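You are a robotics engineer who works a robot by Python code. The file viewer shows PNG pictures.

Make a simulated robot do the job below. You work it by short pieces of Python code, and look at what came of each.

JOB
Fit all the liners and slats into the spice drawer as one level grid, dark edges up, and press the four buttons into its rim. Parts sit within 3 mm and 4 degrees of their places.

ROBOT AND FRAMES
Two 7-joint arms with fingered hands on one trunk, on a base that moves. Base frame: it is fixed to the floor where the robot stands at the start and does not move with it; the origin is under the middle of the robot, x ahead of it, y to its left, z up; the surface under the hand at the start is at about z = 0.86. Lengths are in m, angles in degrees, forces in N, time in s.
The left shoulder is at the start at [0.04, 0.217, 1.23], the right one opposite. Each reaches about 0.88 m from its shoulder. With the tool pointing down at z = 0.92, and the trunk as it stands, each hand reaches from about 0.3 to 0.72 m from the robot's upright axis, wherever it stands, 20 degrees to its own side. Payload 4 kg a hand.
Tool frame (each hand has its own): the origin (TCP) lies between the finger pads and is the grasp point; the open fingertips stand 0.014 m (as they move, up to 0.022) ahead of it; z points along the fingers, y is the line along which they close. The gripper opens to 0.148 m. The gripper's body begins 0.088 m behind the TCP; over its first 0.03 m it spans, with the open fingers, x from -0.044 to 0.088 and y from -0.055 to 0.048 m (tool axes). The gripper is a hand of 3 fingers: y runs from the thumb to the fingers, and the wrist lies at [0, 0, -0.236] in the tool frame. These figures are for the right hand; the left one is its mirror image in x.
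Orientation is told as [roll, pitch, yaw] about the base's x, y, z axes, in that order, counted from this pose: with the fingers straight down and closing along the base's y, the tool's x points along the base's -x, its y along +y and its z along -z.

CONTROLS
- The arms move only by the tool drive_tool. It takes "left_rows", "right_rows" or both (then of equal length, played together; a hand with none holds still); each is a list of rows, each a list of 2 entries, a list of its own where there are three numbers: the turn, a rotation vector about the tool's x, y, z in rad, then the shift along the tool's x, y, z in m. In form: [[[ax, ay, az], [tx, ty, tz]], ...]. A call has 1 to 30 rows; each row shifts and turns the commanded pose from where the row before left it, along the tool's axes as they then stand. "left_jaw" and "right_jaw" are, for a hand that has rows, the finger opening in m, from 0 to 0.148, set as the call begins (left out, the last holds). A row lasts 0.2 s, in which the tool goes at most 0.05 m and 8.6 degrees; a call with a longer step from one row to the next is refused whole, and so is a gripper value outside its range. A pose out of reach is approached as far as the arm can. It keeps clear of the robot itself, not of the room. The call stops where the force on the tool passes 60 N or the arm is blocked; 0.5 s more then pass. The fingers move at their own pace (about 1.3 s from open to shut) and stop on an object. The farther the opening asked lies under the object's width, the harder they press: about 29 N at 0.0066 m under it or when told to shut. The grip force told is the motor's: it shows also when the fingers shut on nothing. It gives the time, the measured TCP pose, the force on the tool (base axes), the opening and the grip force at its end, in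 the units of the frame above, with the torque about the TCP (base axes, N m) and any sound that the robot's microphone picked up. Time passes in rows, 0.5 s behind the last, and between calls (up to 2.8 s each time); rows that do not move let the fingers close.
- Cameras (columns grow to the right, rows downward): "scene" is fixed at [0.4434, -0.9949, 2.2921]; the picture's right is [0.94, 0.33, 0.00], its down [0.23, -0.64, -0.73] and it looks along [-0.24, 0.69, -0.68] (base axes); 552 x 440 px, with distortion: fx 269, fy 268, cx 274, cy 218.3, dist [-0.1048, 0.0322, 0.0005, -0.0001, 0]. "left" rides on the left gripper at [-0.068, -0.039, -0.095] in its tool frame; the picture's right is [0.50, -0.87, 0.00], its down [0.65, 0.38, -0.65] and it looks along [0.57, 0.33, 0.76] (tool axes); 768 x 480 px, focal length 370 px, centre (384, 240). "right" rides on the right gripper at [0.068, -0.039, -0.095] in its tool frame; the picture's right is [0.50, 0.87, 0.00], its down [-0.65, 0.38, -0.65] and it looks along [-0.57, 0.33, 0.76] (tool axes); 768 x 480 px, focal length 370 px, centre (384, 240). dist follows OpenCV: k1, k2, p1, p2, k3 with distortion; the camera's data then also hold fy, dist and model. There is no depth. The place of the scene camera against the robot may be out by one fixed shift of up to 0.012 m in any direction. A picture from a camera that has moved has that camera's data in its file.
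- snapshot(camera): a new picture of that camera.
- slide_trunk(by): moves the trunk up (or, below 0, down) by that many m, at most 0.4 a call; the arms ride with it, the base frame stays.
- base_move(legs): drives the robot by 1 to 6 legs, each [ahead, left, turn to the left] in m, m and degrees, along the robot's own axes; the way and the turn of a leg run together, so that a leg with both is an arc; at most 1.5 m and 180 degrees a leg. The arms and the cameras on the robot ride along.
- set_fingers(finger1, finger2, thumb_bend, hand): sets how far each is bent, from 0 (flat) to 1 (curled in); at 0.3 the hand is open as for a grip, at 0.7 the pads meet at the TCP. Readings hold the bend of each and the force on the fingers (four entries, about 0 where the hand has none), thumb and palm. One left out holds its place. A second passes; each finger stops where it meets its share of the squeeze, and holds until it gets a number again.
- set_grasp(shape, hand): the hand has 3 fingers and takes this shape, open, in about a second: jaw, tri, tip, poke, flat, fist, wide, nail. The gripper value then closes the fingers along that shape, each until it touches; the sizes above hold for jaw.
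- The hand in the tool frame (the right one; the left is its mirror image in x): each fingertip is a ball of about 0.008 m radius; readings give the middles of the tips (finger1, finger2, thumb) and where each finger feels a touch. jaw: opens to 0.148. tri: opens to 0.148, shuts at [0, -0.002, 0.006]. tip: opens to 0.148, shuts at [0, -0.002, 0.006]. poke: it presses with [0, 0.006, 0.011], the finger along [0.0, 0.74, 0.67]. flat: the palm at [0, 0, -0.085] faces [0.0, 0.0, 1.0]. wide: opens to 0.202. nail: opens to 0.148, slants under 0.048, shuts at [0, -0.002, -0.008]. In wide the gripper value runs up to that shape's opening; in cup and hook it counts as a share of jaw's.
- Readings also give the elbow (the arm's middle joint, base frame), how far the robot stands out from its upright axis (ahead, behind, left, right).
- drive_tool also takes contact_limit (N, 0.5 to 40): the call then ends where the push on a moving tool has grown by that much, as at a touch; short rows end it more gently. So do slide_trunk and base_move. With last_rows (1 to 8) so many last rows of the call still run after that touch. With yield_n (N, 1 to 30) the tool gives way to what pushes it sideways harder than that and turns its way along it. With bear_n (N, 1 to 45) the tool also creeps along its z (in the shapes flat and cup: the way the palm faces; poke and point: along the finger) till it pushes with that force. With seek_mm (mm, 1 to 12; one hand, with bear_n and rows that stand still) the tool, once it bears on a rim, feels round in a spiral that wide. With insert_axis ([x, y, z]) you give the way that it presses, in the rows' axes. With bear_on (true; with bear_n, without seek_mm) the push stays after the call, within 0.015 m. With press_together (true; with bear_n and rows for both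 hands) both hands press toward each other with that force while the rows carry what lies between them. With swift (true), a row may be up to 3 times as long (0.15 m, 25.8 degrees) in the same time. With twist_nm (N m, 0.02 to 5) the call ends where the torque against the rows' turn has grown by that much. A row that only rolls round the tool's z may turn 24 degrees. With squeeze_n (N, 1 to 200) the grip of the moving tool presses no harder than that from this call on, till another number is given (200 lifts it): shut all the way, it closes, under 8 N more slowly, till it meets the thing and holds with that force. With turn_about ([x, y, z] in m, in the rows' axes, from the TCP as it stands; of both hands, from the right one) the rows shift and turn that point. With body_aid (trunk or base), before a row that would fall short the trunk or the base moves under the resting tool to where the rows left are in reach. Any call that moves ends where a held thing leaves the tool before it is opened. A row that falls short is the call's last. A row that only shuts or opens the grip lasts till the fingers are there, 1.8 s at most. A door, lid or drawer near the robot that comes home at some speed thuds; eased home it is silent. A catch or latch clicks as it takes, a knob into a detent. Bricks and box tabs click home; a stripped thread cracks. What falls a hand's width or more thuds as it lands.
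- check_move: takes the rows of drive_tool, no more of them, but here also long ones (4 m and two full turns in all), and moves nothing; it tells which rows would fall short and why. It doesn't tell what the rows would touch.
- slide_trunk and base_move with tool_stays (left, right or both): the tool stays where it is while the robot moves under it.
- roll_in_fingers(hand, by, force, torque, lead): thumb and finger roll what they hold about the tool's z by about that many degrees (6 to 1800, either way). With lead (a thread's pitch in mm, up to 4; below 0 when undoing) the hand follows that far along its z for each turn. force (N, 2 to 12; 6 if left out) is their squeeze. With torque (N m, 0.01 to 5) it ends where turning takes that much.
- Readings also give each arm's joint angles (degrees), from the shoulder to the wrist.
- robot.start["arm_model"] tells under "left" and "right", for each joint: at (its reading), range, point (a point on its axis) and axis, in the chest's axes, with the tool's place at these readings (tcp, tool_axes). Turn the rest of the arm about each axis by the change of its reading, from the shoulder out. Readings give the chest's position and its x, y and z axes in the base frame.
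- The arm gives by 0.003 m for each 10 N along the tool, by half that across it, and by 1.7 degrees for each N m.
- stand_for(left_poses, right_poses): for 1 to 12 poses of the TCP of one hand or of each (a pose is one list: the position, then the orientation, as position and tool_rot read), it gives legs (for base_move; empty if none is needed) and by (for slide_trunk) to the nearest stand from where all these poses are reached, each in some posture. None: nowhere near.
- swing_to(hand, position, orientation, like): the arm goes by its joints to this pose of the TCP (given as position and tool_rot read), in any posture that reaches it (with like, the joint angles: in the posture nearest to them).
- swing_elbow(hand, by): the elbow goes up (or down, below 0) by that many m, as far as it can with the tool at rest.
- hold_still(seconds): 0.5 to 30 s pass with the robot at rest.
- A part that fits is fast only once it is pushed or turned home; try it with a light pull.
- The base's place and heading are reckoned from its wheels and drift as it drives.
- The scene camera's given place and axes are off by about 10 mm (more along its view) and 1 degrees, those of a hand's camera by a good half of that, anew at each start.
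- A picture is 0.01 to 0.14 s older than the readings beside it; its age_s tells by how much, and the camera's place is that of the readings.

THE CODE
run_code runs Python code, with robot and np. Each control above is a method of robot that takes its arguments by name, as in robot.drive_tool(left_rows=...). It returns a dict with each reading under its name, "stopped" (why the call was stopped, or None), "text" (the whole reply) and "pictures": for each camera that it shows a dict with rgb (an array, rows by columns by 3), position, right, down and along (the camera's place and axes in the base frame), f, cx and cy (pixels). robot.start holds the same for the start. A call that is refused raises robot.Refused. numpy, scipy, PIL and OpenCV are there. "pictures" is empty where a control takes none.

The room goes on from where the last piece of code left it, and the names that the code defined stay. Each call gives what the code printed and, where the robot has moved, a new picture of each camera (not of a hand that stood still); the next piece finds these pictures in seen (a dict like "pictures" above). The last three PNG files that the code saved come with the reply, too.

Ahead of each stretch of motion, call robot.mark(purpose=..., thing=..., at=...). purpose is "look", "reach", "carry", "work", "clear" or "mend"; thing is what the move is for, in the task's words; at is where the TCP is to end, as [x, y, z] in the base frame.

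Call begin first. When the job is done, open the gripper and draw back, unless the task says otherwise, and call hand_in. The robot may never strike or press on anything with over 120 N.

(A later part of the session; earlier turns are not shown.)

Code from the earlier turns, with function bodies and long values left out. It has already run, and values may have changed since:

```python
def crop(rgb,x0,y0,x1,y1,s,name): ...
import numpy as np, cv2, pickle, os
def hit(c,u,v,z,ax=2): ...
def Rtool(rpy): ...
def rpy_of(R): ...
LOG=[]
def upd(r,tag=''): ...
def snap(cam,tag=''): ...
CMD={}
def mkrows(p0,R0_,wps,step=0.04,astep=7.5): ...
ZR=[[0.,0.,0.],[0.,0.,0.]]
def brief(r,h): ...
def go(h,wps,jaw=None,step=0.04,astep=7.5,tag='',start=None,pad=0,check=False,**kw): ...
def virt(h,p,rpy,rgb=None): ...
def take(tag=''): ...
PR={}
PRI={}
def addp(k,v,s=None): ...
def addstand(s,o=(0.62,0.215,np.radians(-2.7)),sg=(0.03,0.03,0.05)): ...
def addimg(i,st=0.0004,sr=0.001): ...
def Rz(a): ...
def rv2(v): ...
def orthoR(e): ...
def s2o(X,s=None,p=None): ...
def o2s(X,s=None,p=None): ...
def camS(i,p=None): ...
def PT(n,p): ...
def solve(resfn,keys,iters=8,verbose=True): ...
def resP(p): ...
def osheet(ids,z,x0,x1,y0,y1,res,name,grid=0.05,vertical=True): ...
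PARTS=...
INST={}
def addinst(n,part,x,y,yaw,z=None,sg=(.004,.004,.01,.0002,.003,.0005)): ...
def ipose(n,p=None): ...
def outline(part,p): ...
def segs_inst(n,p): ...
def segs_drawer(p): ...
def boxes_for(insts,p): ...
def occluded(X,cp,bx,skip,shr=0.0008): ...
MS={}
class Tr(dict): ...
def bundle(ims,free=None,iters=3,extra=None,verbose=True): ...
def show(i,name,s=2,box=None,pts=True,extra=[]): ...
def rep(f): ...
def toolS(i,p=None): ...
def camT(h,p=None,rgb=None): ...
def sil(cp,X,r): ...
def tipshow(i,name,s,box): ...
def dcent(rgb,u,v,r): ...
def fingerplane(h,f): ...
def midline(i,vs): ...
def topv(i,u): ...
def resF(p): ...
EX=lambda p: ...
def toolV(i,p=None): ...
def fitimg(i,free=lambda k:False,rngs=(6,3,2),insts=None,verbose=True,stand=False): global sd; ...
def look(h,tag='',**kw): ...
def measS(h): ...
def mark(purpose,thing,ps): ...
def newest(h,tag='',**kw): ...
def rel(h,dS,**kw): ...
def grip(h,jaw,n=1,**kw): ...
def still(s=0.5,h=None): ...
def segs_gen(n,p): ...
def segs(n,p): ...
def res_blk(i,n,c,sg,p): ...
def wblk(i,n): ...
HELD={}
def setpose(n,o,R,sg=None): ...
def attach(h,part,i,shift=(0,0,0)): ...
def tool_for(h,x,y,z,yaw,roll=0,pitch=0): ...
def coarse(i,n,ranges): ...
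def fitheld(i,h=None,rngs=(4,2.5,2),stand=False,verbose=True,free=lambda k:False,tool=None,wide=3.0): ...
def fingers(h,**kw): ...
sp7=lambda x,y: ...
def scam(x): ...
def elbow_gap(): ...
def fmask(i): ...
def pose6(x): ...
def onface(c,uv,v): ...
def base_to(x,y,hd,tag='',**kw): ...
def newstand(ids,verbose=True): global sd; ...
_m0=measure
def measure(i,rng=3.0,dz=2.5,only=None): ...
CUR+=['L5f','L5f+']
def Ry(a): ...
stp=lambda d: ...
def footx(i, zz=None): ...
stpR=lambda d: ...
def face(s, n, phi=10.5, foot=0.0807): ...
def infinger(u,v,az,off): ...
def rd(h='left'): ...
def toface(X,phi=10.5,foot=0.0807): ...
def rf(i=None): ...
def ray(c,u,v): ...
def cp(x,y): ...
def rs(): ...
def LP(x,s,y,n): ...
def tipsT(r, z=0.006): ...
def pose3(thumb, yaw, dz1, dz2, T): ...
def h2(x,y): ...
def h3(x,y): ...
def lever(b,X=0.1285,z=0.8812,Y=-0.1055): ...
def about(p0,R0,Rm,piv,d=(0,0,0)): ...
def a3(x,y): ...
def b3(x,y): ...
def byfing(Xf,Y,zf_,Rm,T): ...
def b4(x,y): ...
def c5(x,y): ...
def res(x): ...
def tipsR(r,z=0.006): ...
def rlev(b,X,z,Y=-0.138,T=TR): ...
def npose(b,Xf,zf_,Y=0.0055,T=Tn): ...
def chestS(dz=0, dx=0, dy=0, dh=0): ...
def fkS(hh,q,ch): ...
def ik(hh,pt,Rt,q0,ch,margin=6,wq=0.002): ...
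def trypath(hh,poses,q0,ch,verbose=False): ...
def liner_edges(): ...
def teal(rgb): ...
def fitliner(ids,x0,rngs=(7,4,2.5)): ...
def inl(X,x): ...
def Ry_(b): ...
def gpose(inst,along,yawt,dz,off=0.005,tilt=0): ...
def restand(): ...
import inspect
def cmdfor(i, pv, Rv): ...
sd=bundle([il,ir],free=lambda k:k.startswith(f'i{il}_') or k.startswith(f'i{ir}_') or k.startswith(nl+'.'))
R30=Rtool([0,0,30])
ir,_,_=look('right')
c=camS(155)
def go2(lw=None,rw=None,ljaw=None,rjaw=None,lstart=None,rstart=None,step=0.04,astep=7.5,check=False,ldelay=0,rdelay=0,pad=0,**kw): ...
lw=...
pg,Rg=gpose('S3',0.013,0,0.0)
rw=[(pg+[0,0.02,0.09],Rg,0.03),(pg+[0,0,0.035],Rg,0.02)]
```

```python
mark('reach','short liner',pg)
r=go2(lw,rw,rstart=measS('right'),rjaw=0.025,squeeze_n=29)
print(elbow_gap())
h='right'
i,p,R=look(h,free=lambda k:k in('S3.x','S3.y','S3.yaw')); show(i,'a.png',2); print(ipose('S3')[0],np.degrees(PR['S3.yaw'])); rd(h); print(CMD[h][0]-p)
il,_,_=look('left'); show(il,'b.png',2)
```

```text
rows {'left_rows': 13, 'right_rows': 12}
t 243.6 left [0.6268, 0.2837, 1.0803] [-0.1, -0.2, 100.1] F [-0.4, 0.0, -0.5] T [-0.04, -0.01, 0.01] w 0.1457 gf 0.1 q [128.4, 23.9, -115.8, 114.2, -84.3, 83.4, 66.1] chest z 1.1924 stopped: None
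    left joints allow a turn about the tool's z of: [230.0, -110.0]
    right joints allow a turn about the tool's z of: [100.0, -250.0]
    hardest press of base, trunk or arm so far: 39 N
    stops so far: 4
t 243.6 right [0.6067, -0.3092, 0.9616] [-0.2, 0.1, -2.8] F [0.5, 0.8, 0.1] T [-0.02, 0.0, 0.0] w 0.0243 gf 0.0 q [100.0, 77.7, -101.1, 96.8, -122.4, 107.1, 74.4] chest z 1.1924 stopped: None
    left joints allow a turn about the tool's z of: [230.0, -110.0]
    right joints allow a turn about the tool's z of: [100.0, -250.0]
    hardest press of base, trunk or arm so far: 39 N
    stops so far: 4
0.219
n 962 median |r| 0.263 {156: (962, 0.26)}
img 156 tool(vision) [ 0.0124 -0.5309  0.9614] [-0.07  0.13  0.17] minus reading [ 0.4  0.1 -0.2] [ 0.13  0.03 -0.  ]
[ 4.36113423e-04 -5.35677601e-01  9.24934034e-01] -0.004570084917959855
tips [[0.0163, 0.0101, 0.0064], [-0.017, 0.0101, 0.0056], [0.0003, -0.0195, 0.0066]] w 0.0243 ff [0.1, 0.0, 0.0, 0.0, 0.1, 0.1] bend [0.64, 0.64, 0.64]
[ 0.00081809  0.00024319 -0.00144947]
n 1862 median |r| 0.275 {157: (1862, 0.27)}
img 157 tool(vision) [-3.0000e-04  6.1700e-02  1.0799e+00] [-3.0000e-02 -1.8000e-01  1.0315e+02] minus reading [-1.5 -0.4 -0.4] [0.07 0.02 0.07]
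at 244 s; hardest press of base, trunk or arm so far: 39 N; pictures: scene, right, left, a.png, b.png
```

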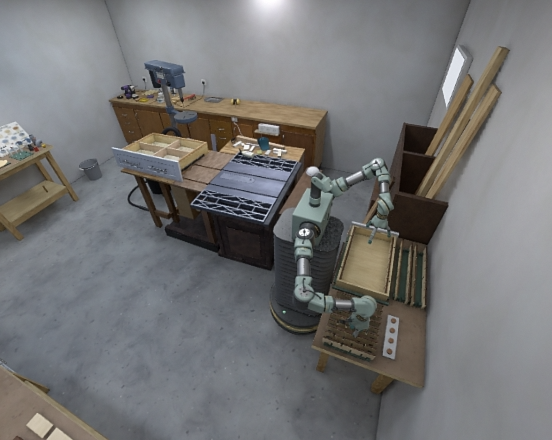

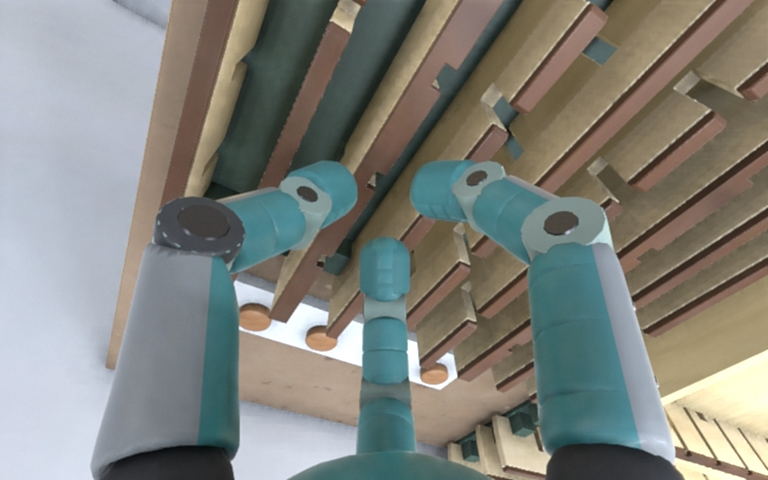

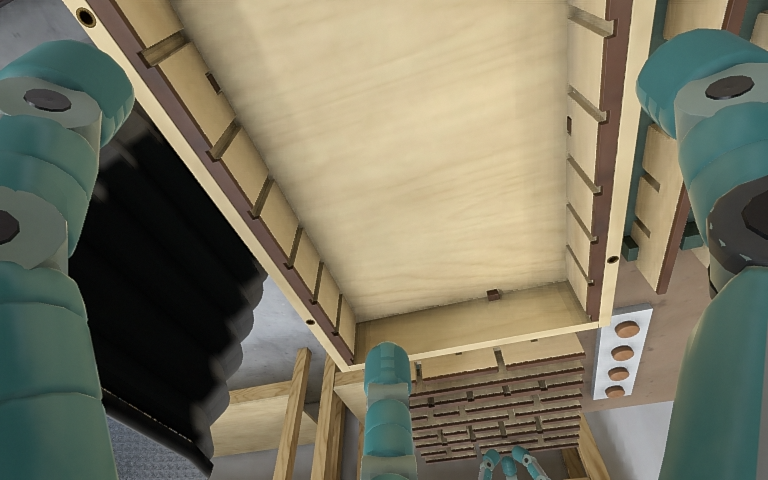

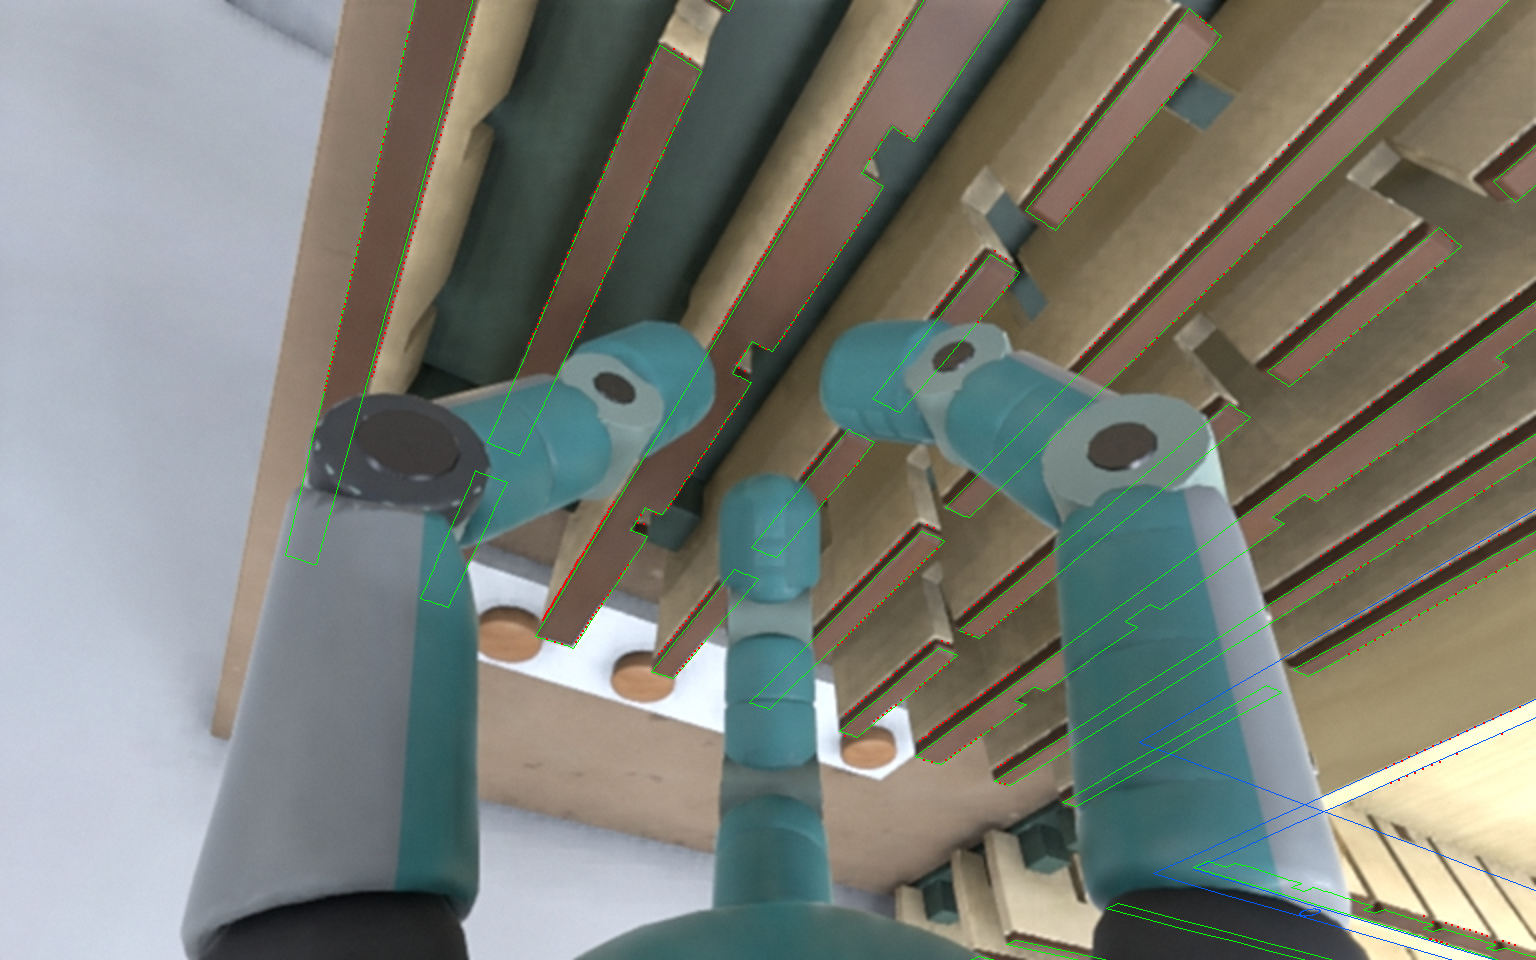

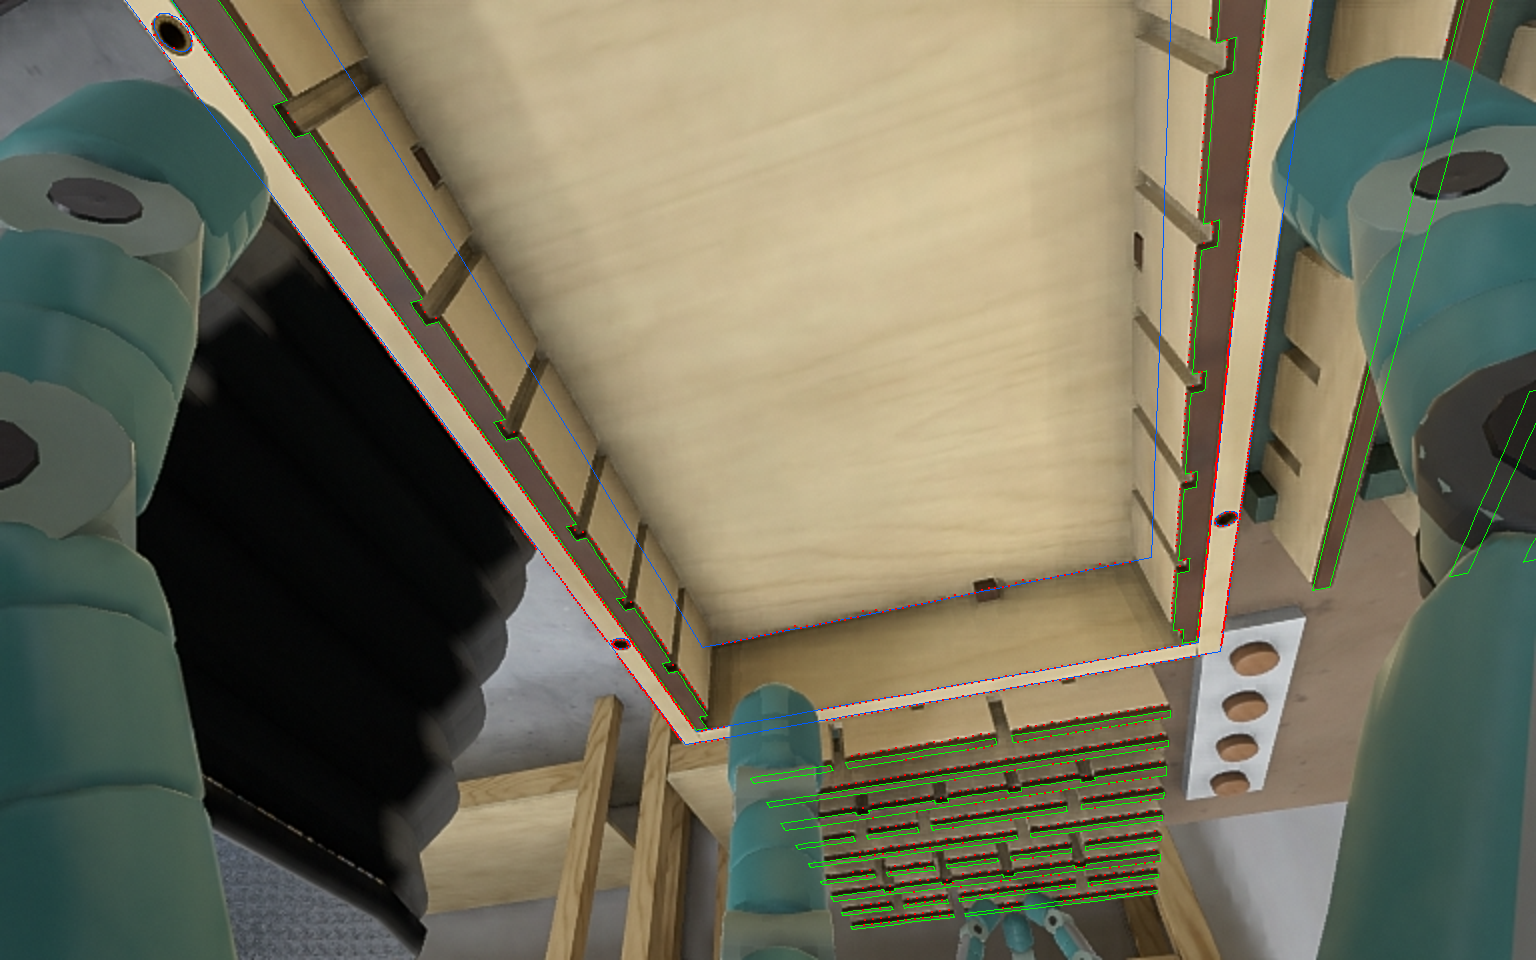

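```python
p0,R0=CMD[h]
r=go(h,[(p0+[0.0003,0.0001,-0.034],R0,0.005),(p0+[0.0003,-0.002,-0.038],R0,0.005)],start=(p0,R0),contact_limit=6)
rd(h)
r=fingers(h,finger1=0.65,finger2=0.65,thumb_bend=0.70)
rd(h)
e=snap(h); i=e['id']; fitimg(i,insts=[c for c in CUR if c!='S3'])
attach(h,'S3',i,shift=(0,0.002,0)); n=fitheld(i); show(i,'a.png',2)
```

```text
t 245.7 right [0.6086, -0.3115, 0.9213] [-0.2, 0.1, -2.8] F [0.0, 0.6, 0.4] T [-0.02, -0.01, -0.02] w 0.0244 gf 0.0 q [94.0, 77.2, -101.1, 95.6, -120.5, 99.3, 77.6] chest z 1.1924 stopped: None
    right joints allow a turn about the tool's z of: [90.0, -250.0]
    hardest press of base, trunk or arm so far: 39 N
    stops so far: 4
tips [[0.0163, 0.0101, 0.0064], [-0.017, 0.0101, 0.0056], [0.0003, -0.0195, 0.0066]] w 0.0244 ff [0.1, 0.1, 0.0, 0.1, 0.0, 0.0] bend [0.64, 0.64, 0.64]
t 247.0 right [0.6085, -0.3114, 0.9215] [-0.2, 0.1, -2.8] F [-0.1, -1.0, 0.6] T [-0.02, 0.03, -0.01] w 0.0117 gf 22.3 q [94.0, 77.2, -101.1, 95.6, -120.6, 99.4, 77.6] chest z 1.1924 stopped: None
    hardest press of base, trunk or arm so far: 39 N
    stops so far: 4
   tips [[0.0152, 0.0103, 0.007], [-0.0153, 0.0101, 0.0056], [-0.0003, -0.0124, 0.0075]] ff [11.4, 10.6, 0.0, 0.0, 22.5, 0.0] bend [0.64, 0.64, 0.69] [[0.0151, 0.0053, 0.0052], [-0.0146, 0.0055, 0.0056], [-0.0004, -0.0076, 0.0064]]
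tips [[0.0152, 0.0103, 0.007], [-0.0153, 0.0101, 0.0056], [-0.0003, -0.0124, 0.0075]] w 0.0117 ff [11.4, 10.6, 0.0, 0.0, 22.5, 0.0] bend [0.64, 0.64, 0.69]
right_touch: [[0.0151, 0.0053, 0.0052], [-0.0146, 0.0055, 0.0056], [-0.0004, -0.0076, 0.0064]]
n 698 median |r| 0.266 {158: (698, 0.27)}
img 158 tool(vision) [ 0.0144 -0.5332  0.9219] [-0.13  0.1   0.14] minus reading [ 0.5 -0.1  0.4] [ 0.07 -0.   -0.03]
  coarse 0.5 (array([0. , 0.2]), 0) 0.53 [ 0.  -0.3] [-0.0004  0.      0.    ]
n 961 median |r| 0.276 {158: (961, 0.28)}
img 158 tool(vision) [ 0.0144 -0.5332  0.9219] [-0.13  0.1   0.15] minus reading [ 0.5 -0.1  0.4] [ 0.07  0.   -0.03]
  held S3h158 at [ 6.000e-04 -5.337e-01  9.244e-01] yaw/roll/pitch [-0.2  -1.75 -0.35] sd [0.11, 0.16, 0.35, 0.1, 0.14, 0.22] in tool [ 0.0138 -0.0004 -0.0025] n [202, 60]
at 247 s; hardest press of base, trunk or arm so far: 39 N; pictures: scene, right, a.png
```

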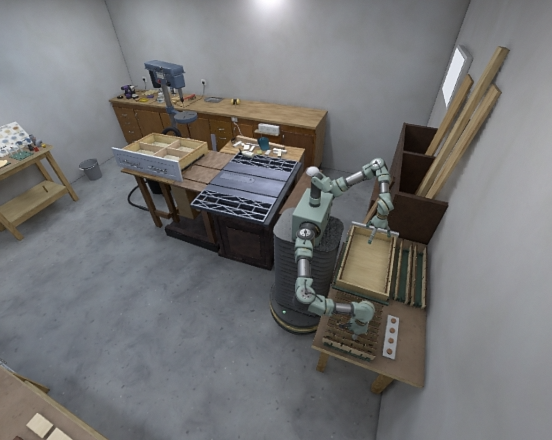

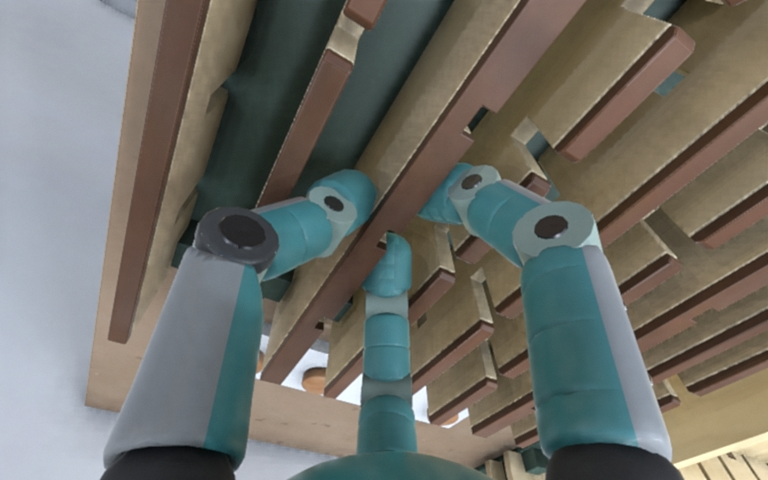

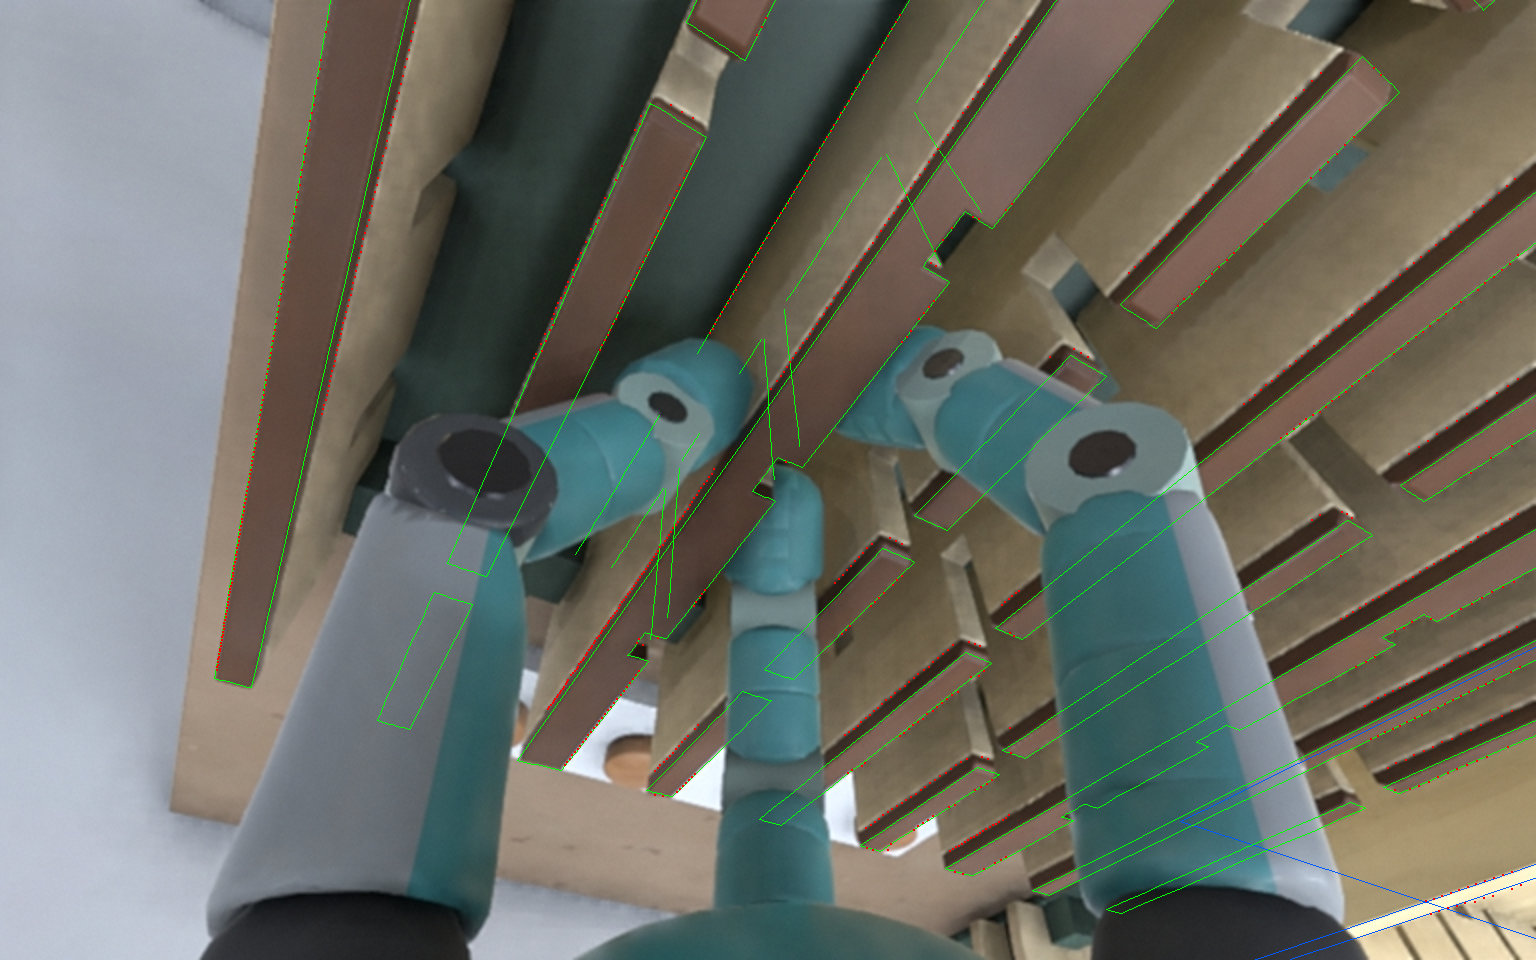

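```python
p0,R0=CMD[h]
pv,Rv=tool_for(h,0,-0.2335,0.999,0)
mark('carry','short liner',pv-[0,0,0.05])
wps=[(p0+[0,-0.001,0.008],R0,0.008),(p0+[0,-0.001,0.07],R0,0.021),(p0+[0,0.02,0.092],R0,0.03),(pv+[0,-0.03,0.016],Rv,0.042),(pv+[0,-0.006,0.008],Rv,0.03),(pv,Rv,0.012)]
r=go(h,wps,start=(p0,R0)); rd(h)
e=snap(h); i=e['id']; n=fitheld(i); show(i,'a.png',2)
def both(i,n,other,rng=2.5,pic='b.png'):
    global sd
    e=snap(other); j=e['id']
    fitimg(j,rngs=(5,3),verbose=False); fitimg(j,insts=CUR+[n,n+'+'],rngs=(rng,),verbose=False)
    fr=lambda k:k.startswith(f'i{i}_') or k.startswith(f'i{j}_') or k.startswith(n+'.')
    sd=bundle([i,j],free=fr,verbose=False); MS[j]=measure(j,2.0); sd=bundle([i,j],free=fr)
    o,Q=ipose(n); hh=LOG[i]['cam']; p,R=toolV(i); HELD[hh]=(HELD[hh][0],R.T@(o-p),R.T@Q)
    print('both',np.round(o,4),np.round(np.degrees([PR[n+'.yaw'],PR[n+'.roll'],PR[n+'.pitch']]),2),[float(round(sd[n+'.'+a]*(1e3 if a in('x','y','dz') else 57.3),2)) for a in('x','y','dz','yaw','roll','pitch')],[len(MS[j].get(q,[])) for q in (n,n+'+')])
    if pic: show(j,pic,2)
    return j
def ends(n):
    o,Q=ipose(n); fam,side,_=PARTS[INST[n]]; L=PR[('Ll' if side else 'Ls')+fam]/2
    print('bottom ends',np.round(o+Q@[-L,0,-0.06],4),np.round(o+Q@[L,0,-0.06],4))
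ends(n)
j=both(i,n,'left'); ends(n)
```

```text
t 250.4 right [0.6226, -0.0133, 0.9943] [1.4, 0.4, -2.5] F [-0.5, 0.4, -1.8] T [-0.01, -0.02, -0.01] w 0.0116 gf 21.8 q [95.4, 48.6, -89.6, 120.3, -120.0, 110.7, 125.3] chest z 1.1962 stopped: None
    right joints allow a turn about the tool's z of: [80.0, -300.0]
    hardest press of base, trunk or arm so far: 39 N
    stops so far: 4
tips [[0.0152, 0.01, 0.0064], [-0.0153, 0.0101, 0.0056], [-0.0003, -0.0124, 0.0075]] w 0.0116 ff [11.0, 11.2, 0.0, 0.0, 22.3, 0.0] bend [0.64, 0.65, 0.69]
right_touch: [[0.0152, 0.0041, 0.0059], [-0.0148, 0.0053, 0.0052], [0.0, -0.0066, 0.007]]
  coarse 0.57 (array([ 0.5, -1. ]), -0.0005) 0.57 [0. 0.] [0. 0. 0.]
n 1176 median |r| 0.272 {159: (1176, 0.27)}
img 159 tool(vision) [ 0.0118 -0.2346  0.996 ] [1.41 0.44 0.55] minus reading [-0.7  0.1  1.7] [0.01 0.04 0.07]
  held S3h159 at [-0.0021 -0.2362  0.9983] yaw/roll/pitch [ 0.43  2.   -1.38] sd [0.11, 0.14, 0.27, 0.09, 0.14, 0.19] in tool [ 0.0139 -0.0013 -0.0023] n [203, 53]
bottom ends [-0.1324 -0.235   0.9352] [ 0.1312 -0.2331  0.9415]
n 2785 median |r| 0.320 {159: (1176, 0.3), 160: (1609, 0.34)}
both [-0.0023 -0.2365  0.999 ] [ 0.68  1.79 -0.87] [0.07, 0.07, 0.07, 0.03, 0.15, 0.05] [53, 93]
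bottom ends [-0.1332 -0.2361  0.937 ] [ 0.1304 -0.2331  0.941 ]
at 250 s; hardest press of base, trunk or arm so far: 39 N; pictures: scene, right, a.png, b.png
```

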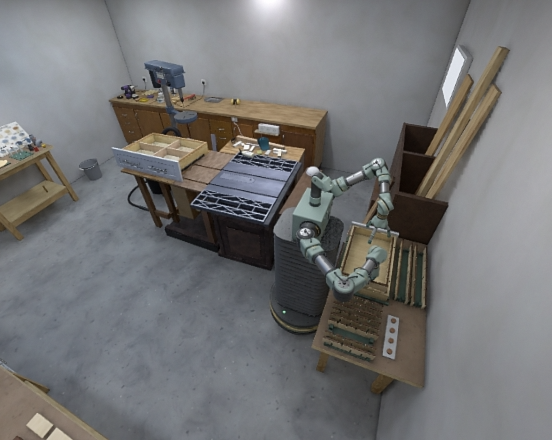

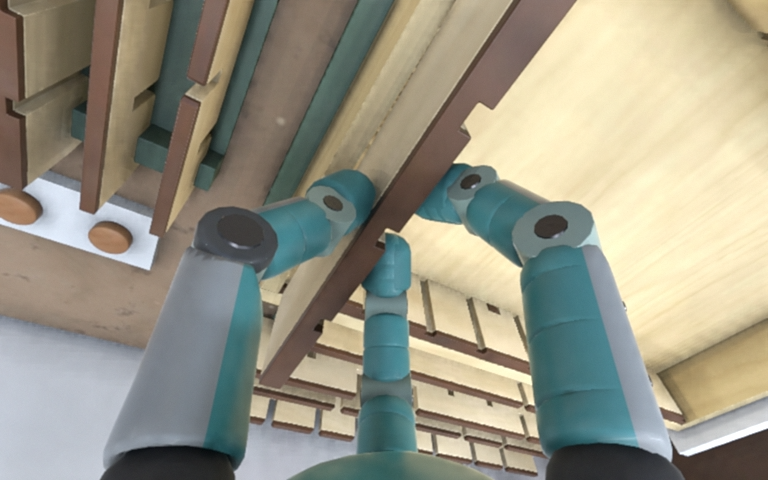

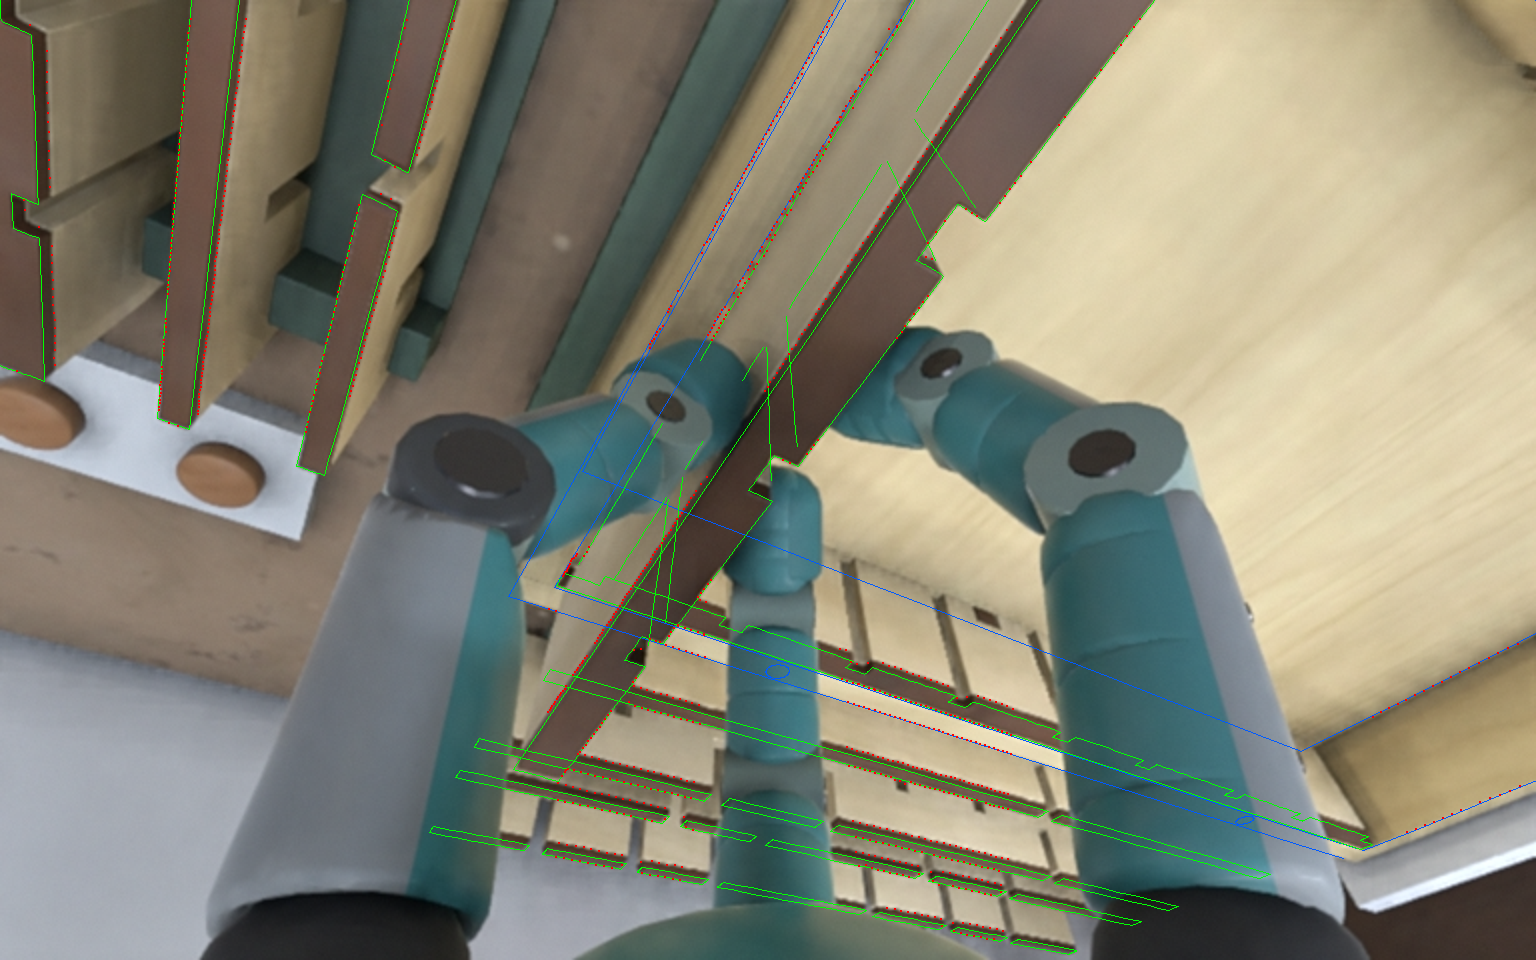

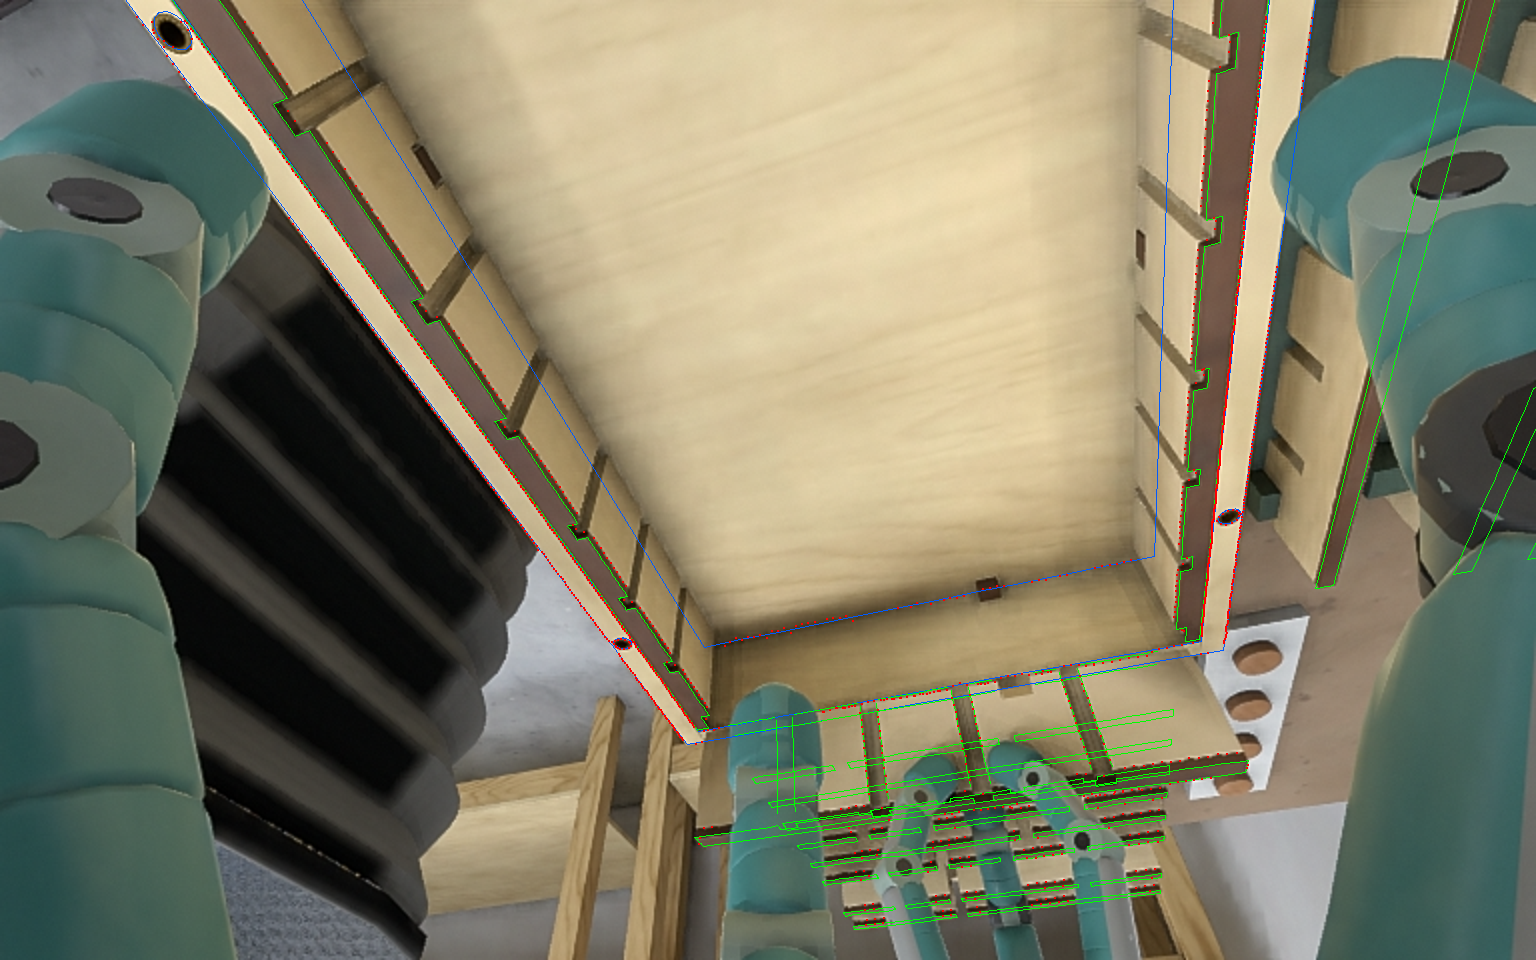

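```python
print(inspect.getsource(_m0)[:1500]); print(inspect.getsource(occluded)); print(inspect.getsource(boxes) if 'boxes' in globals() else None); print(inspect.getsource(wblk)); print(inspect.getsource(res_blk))
crop(LOG[j]['rgb'],330,300,650,440,5,'a.png')
crop(LOG[i]['rgb'],220,220,420,400,6,'b.png')
```

```text
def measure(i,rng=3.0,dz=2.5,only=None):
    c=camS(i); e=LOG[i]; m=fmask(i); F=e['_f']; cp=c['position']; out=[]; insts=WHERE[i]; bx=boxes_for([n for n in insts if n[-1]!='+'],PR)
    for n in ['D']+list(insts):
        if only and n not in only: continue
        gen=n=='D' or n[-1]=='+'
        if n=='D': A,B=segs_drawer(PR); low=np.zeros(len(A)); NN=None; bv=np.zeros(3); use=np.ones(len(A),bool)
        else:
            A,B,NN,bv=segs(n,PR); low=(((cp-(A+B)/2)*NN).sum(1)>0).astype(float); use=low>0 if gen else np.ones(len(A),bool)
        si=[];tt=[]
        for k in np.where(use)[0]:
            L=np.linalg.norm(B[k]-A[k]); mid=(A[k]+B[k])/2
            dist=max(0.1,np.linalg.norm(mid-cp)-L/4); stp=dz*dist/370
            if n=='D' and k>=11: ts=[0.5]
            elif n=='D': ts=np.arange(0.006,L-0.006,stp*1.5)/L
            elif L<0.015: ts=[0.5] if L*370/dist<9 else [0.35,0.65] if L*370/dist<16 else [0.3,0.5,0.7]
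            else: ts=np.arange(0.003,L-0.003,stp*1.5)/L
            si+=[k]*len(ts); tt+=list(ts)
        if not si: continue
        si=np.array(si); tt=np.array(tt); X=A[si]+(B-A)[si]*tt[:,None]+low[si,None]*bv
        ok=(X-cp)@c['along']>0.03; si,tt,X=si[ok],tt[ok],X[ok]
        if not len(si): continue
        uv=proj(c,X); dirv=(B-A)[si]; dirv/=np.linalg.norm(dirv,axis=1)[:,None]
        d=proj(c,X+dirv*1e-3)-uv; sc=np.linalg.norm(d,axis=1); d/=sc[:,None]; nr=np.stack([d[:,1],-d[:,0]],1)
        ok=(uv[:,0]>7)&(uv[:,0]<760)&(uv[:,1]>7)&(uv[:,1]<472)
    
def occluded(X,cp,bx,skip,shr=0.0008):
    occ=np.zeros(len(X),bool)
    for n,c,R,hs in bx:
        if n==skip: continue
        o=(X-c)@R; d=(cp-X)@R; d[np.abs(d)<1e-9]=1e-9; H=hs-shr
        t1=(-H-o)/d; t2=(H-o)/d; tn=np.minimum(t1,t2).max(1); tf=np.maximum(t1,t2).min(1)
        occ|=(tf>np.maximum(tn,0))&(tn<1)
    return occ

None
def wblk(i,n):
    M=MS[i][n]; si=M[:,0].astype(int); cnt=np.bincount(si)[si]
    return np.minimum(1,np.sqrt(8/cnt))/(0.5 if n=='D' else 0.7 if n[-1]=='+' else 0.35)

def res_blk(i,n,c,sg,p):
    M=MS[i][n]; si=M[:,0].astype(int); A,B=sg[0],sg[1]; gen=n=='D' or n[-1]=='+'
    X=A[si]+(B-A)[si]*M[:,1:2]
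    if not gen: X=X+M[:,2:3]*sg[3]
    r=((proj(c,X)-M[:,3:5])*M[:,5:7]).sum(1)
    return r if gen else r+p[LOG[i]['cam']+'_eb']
at 250 s; hardest press of base, trunk or arm so far: 39 N; pictures: a.png, b.png
```

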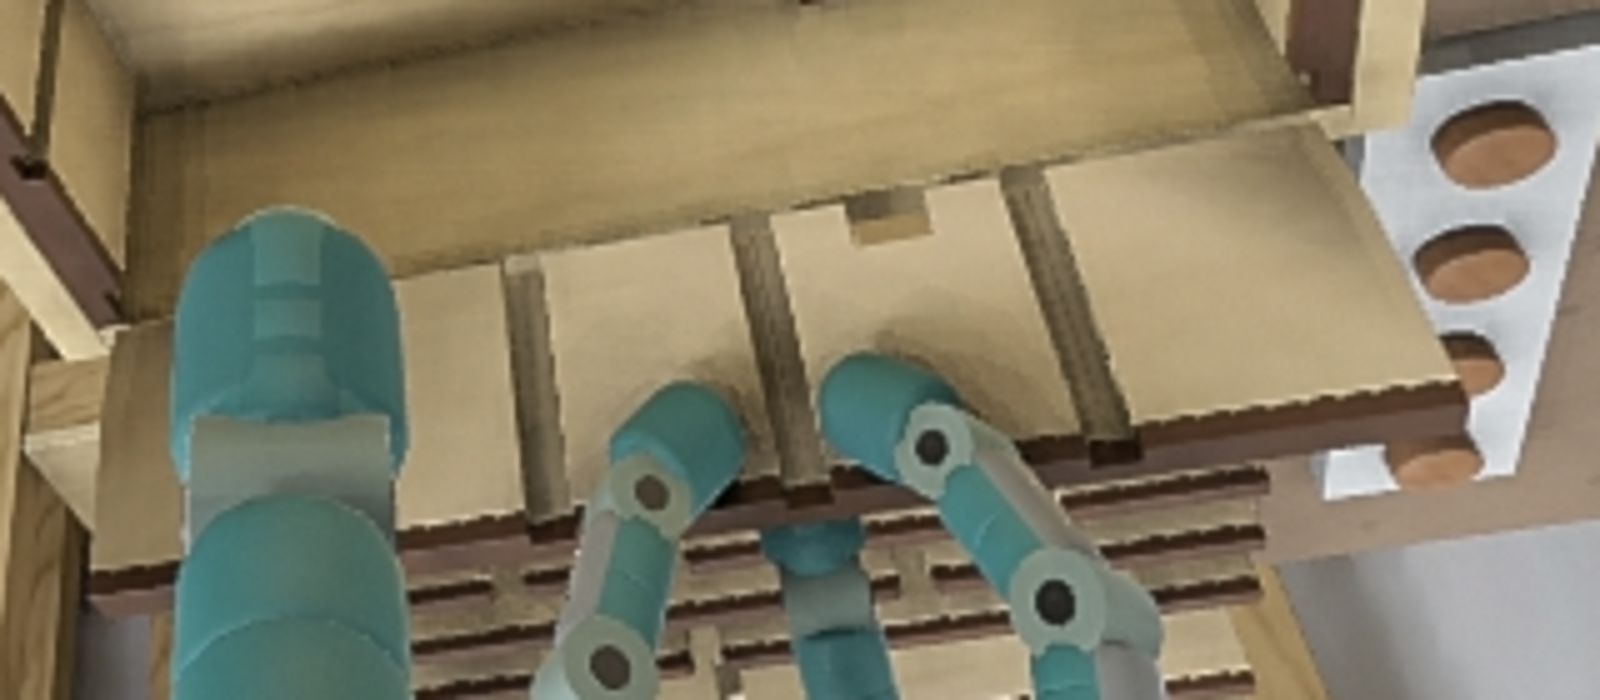

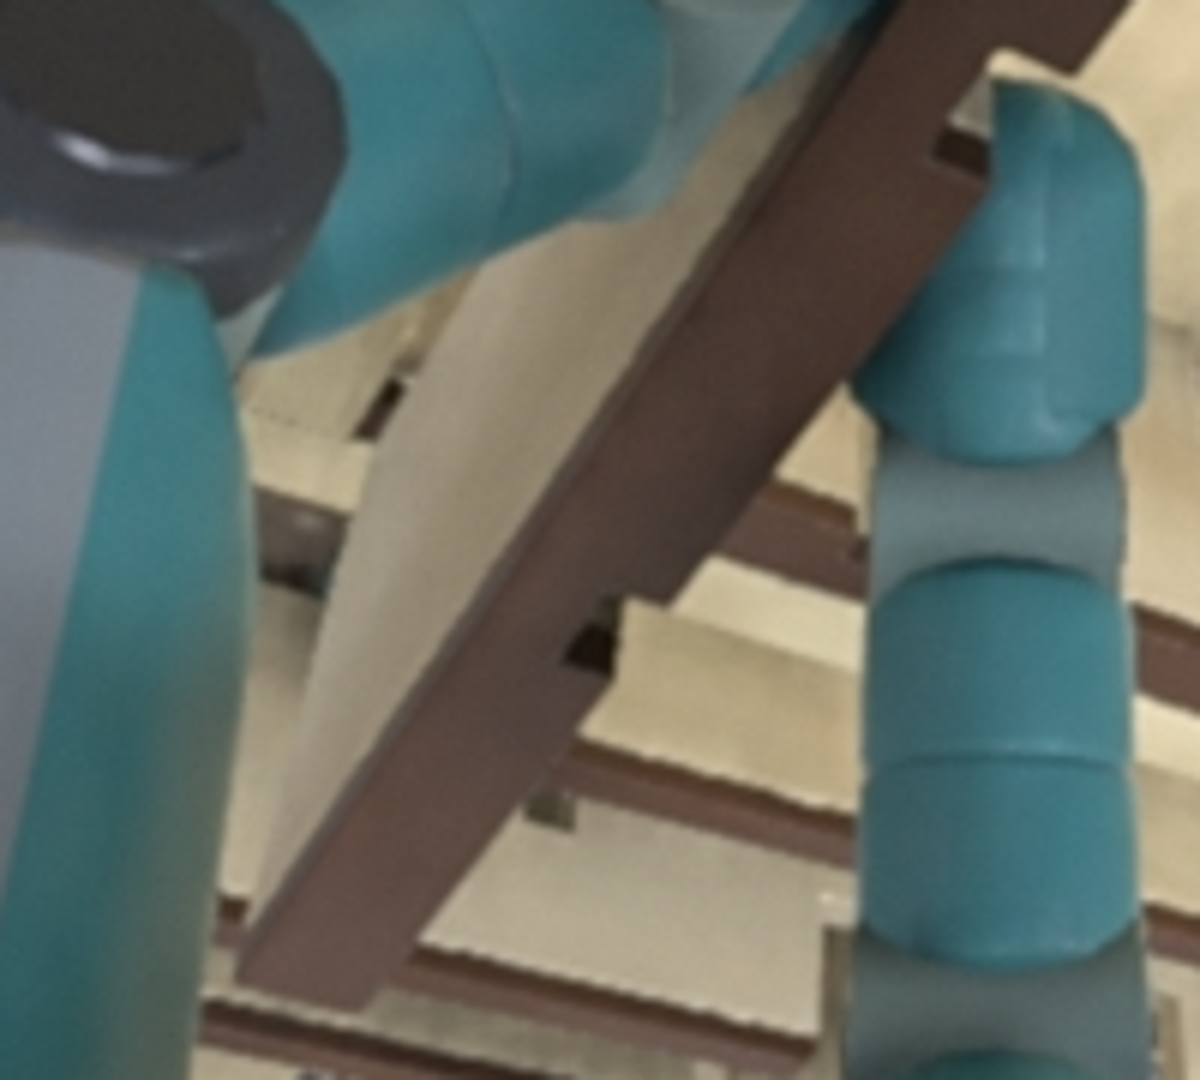

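```python
def corr(h,i,pv,Rv):
    p,R=toolV(i); pc,Rc=CMD[h]
    return pc+(pv-p), Rv@R.T@Rc
pa,Ra=corr(h,i,*tool_for(h,0.0,-0.2333,0.9945,0.08,roll=0,pitch=0.15))
r=go(h,[(pa,Ra,0.004)],start=CMD[h])
e=snap(h); i=e['id']; n=fitheld(i,wide=1.0); show(i,'a.png',2); ends(n)
j=both(i,n,'left'); ends(n)
crop(LOG[i]['rgb'],220,220,420,400,6,'c.png')
```

```text
t 251.3 right [0.6273, -0.0102, 0.9926] [0.1, 1.5, -3.2] F [0.1, 0.4, -1.6] T [-0.01, 0.0, 0.01] w 0.0116 gf 22.4 q [95.3, 46.8, -90.5, 118.7, -120.5, 111.6, 125.7] chest z 1.1962 stopped: None
    right joints allow a turn about the tool's z of: [80.0, -300.0]
    hardest press of base, trunk or arm so far: 39 N
    stops so far: 4
  coarse 0.57 (array([-0.25, -0.2 ]), 0) 0.58 [ 0.  -0.3] [0. 0. 0.]
n 1167 median |r| 0.289 {161: (1167, 0.29)}
img 161 tool(vision) [ 0.0157 -0.231   0.9915] [ 0.09  1.35 -0.29] minus reading [-1.3  0.4 -1.1] [-0.01 -0.15 -0.07]
  held S3h161 at [ 0.0018 -0.2322  0.9944] yaw/roll/pitch [-0.35 -1.9  -0.35] sd [0.11, 0.13, 0.28, 0.1, 0.14, 0.2] in tool [ 0.014  -0.0013 -0.0025] n [218, 53]
bottom ends [-0.1297 -0.2334  0.9336] [ 0.134  -0.235   0.9352]
n 2756 median |r| 0.301 {161: (1167, 0.29), 162: (1589, 0.3)}
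both [ 0.0016 -0.2325  0.995 ] [-0.12 -1.68  0.13] [0.07, 0.07, 0.07, 0.03, 0.11, 0.05] [50, 92]
bottom ends [-0.1303 -0.234   0.9353] [ 0.1333 -0.2346  0.9348]
at 251 s; hardest press of base, trunk or arm so far: 39 N; pictures: scene, right, a.png, b.png, c.png
```

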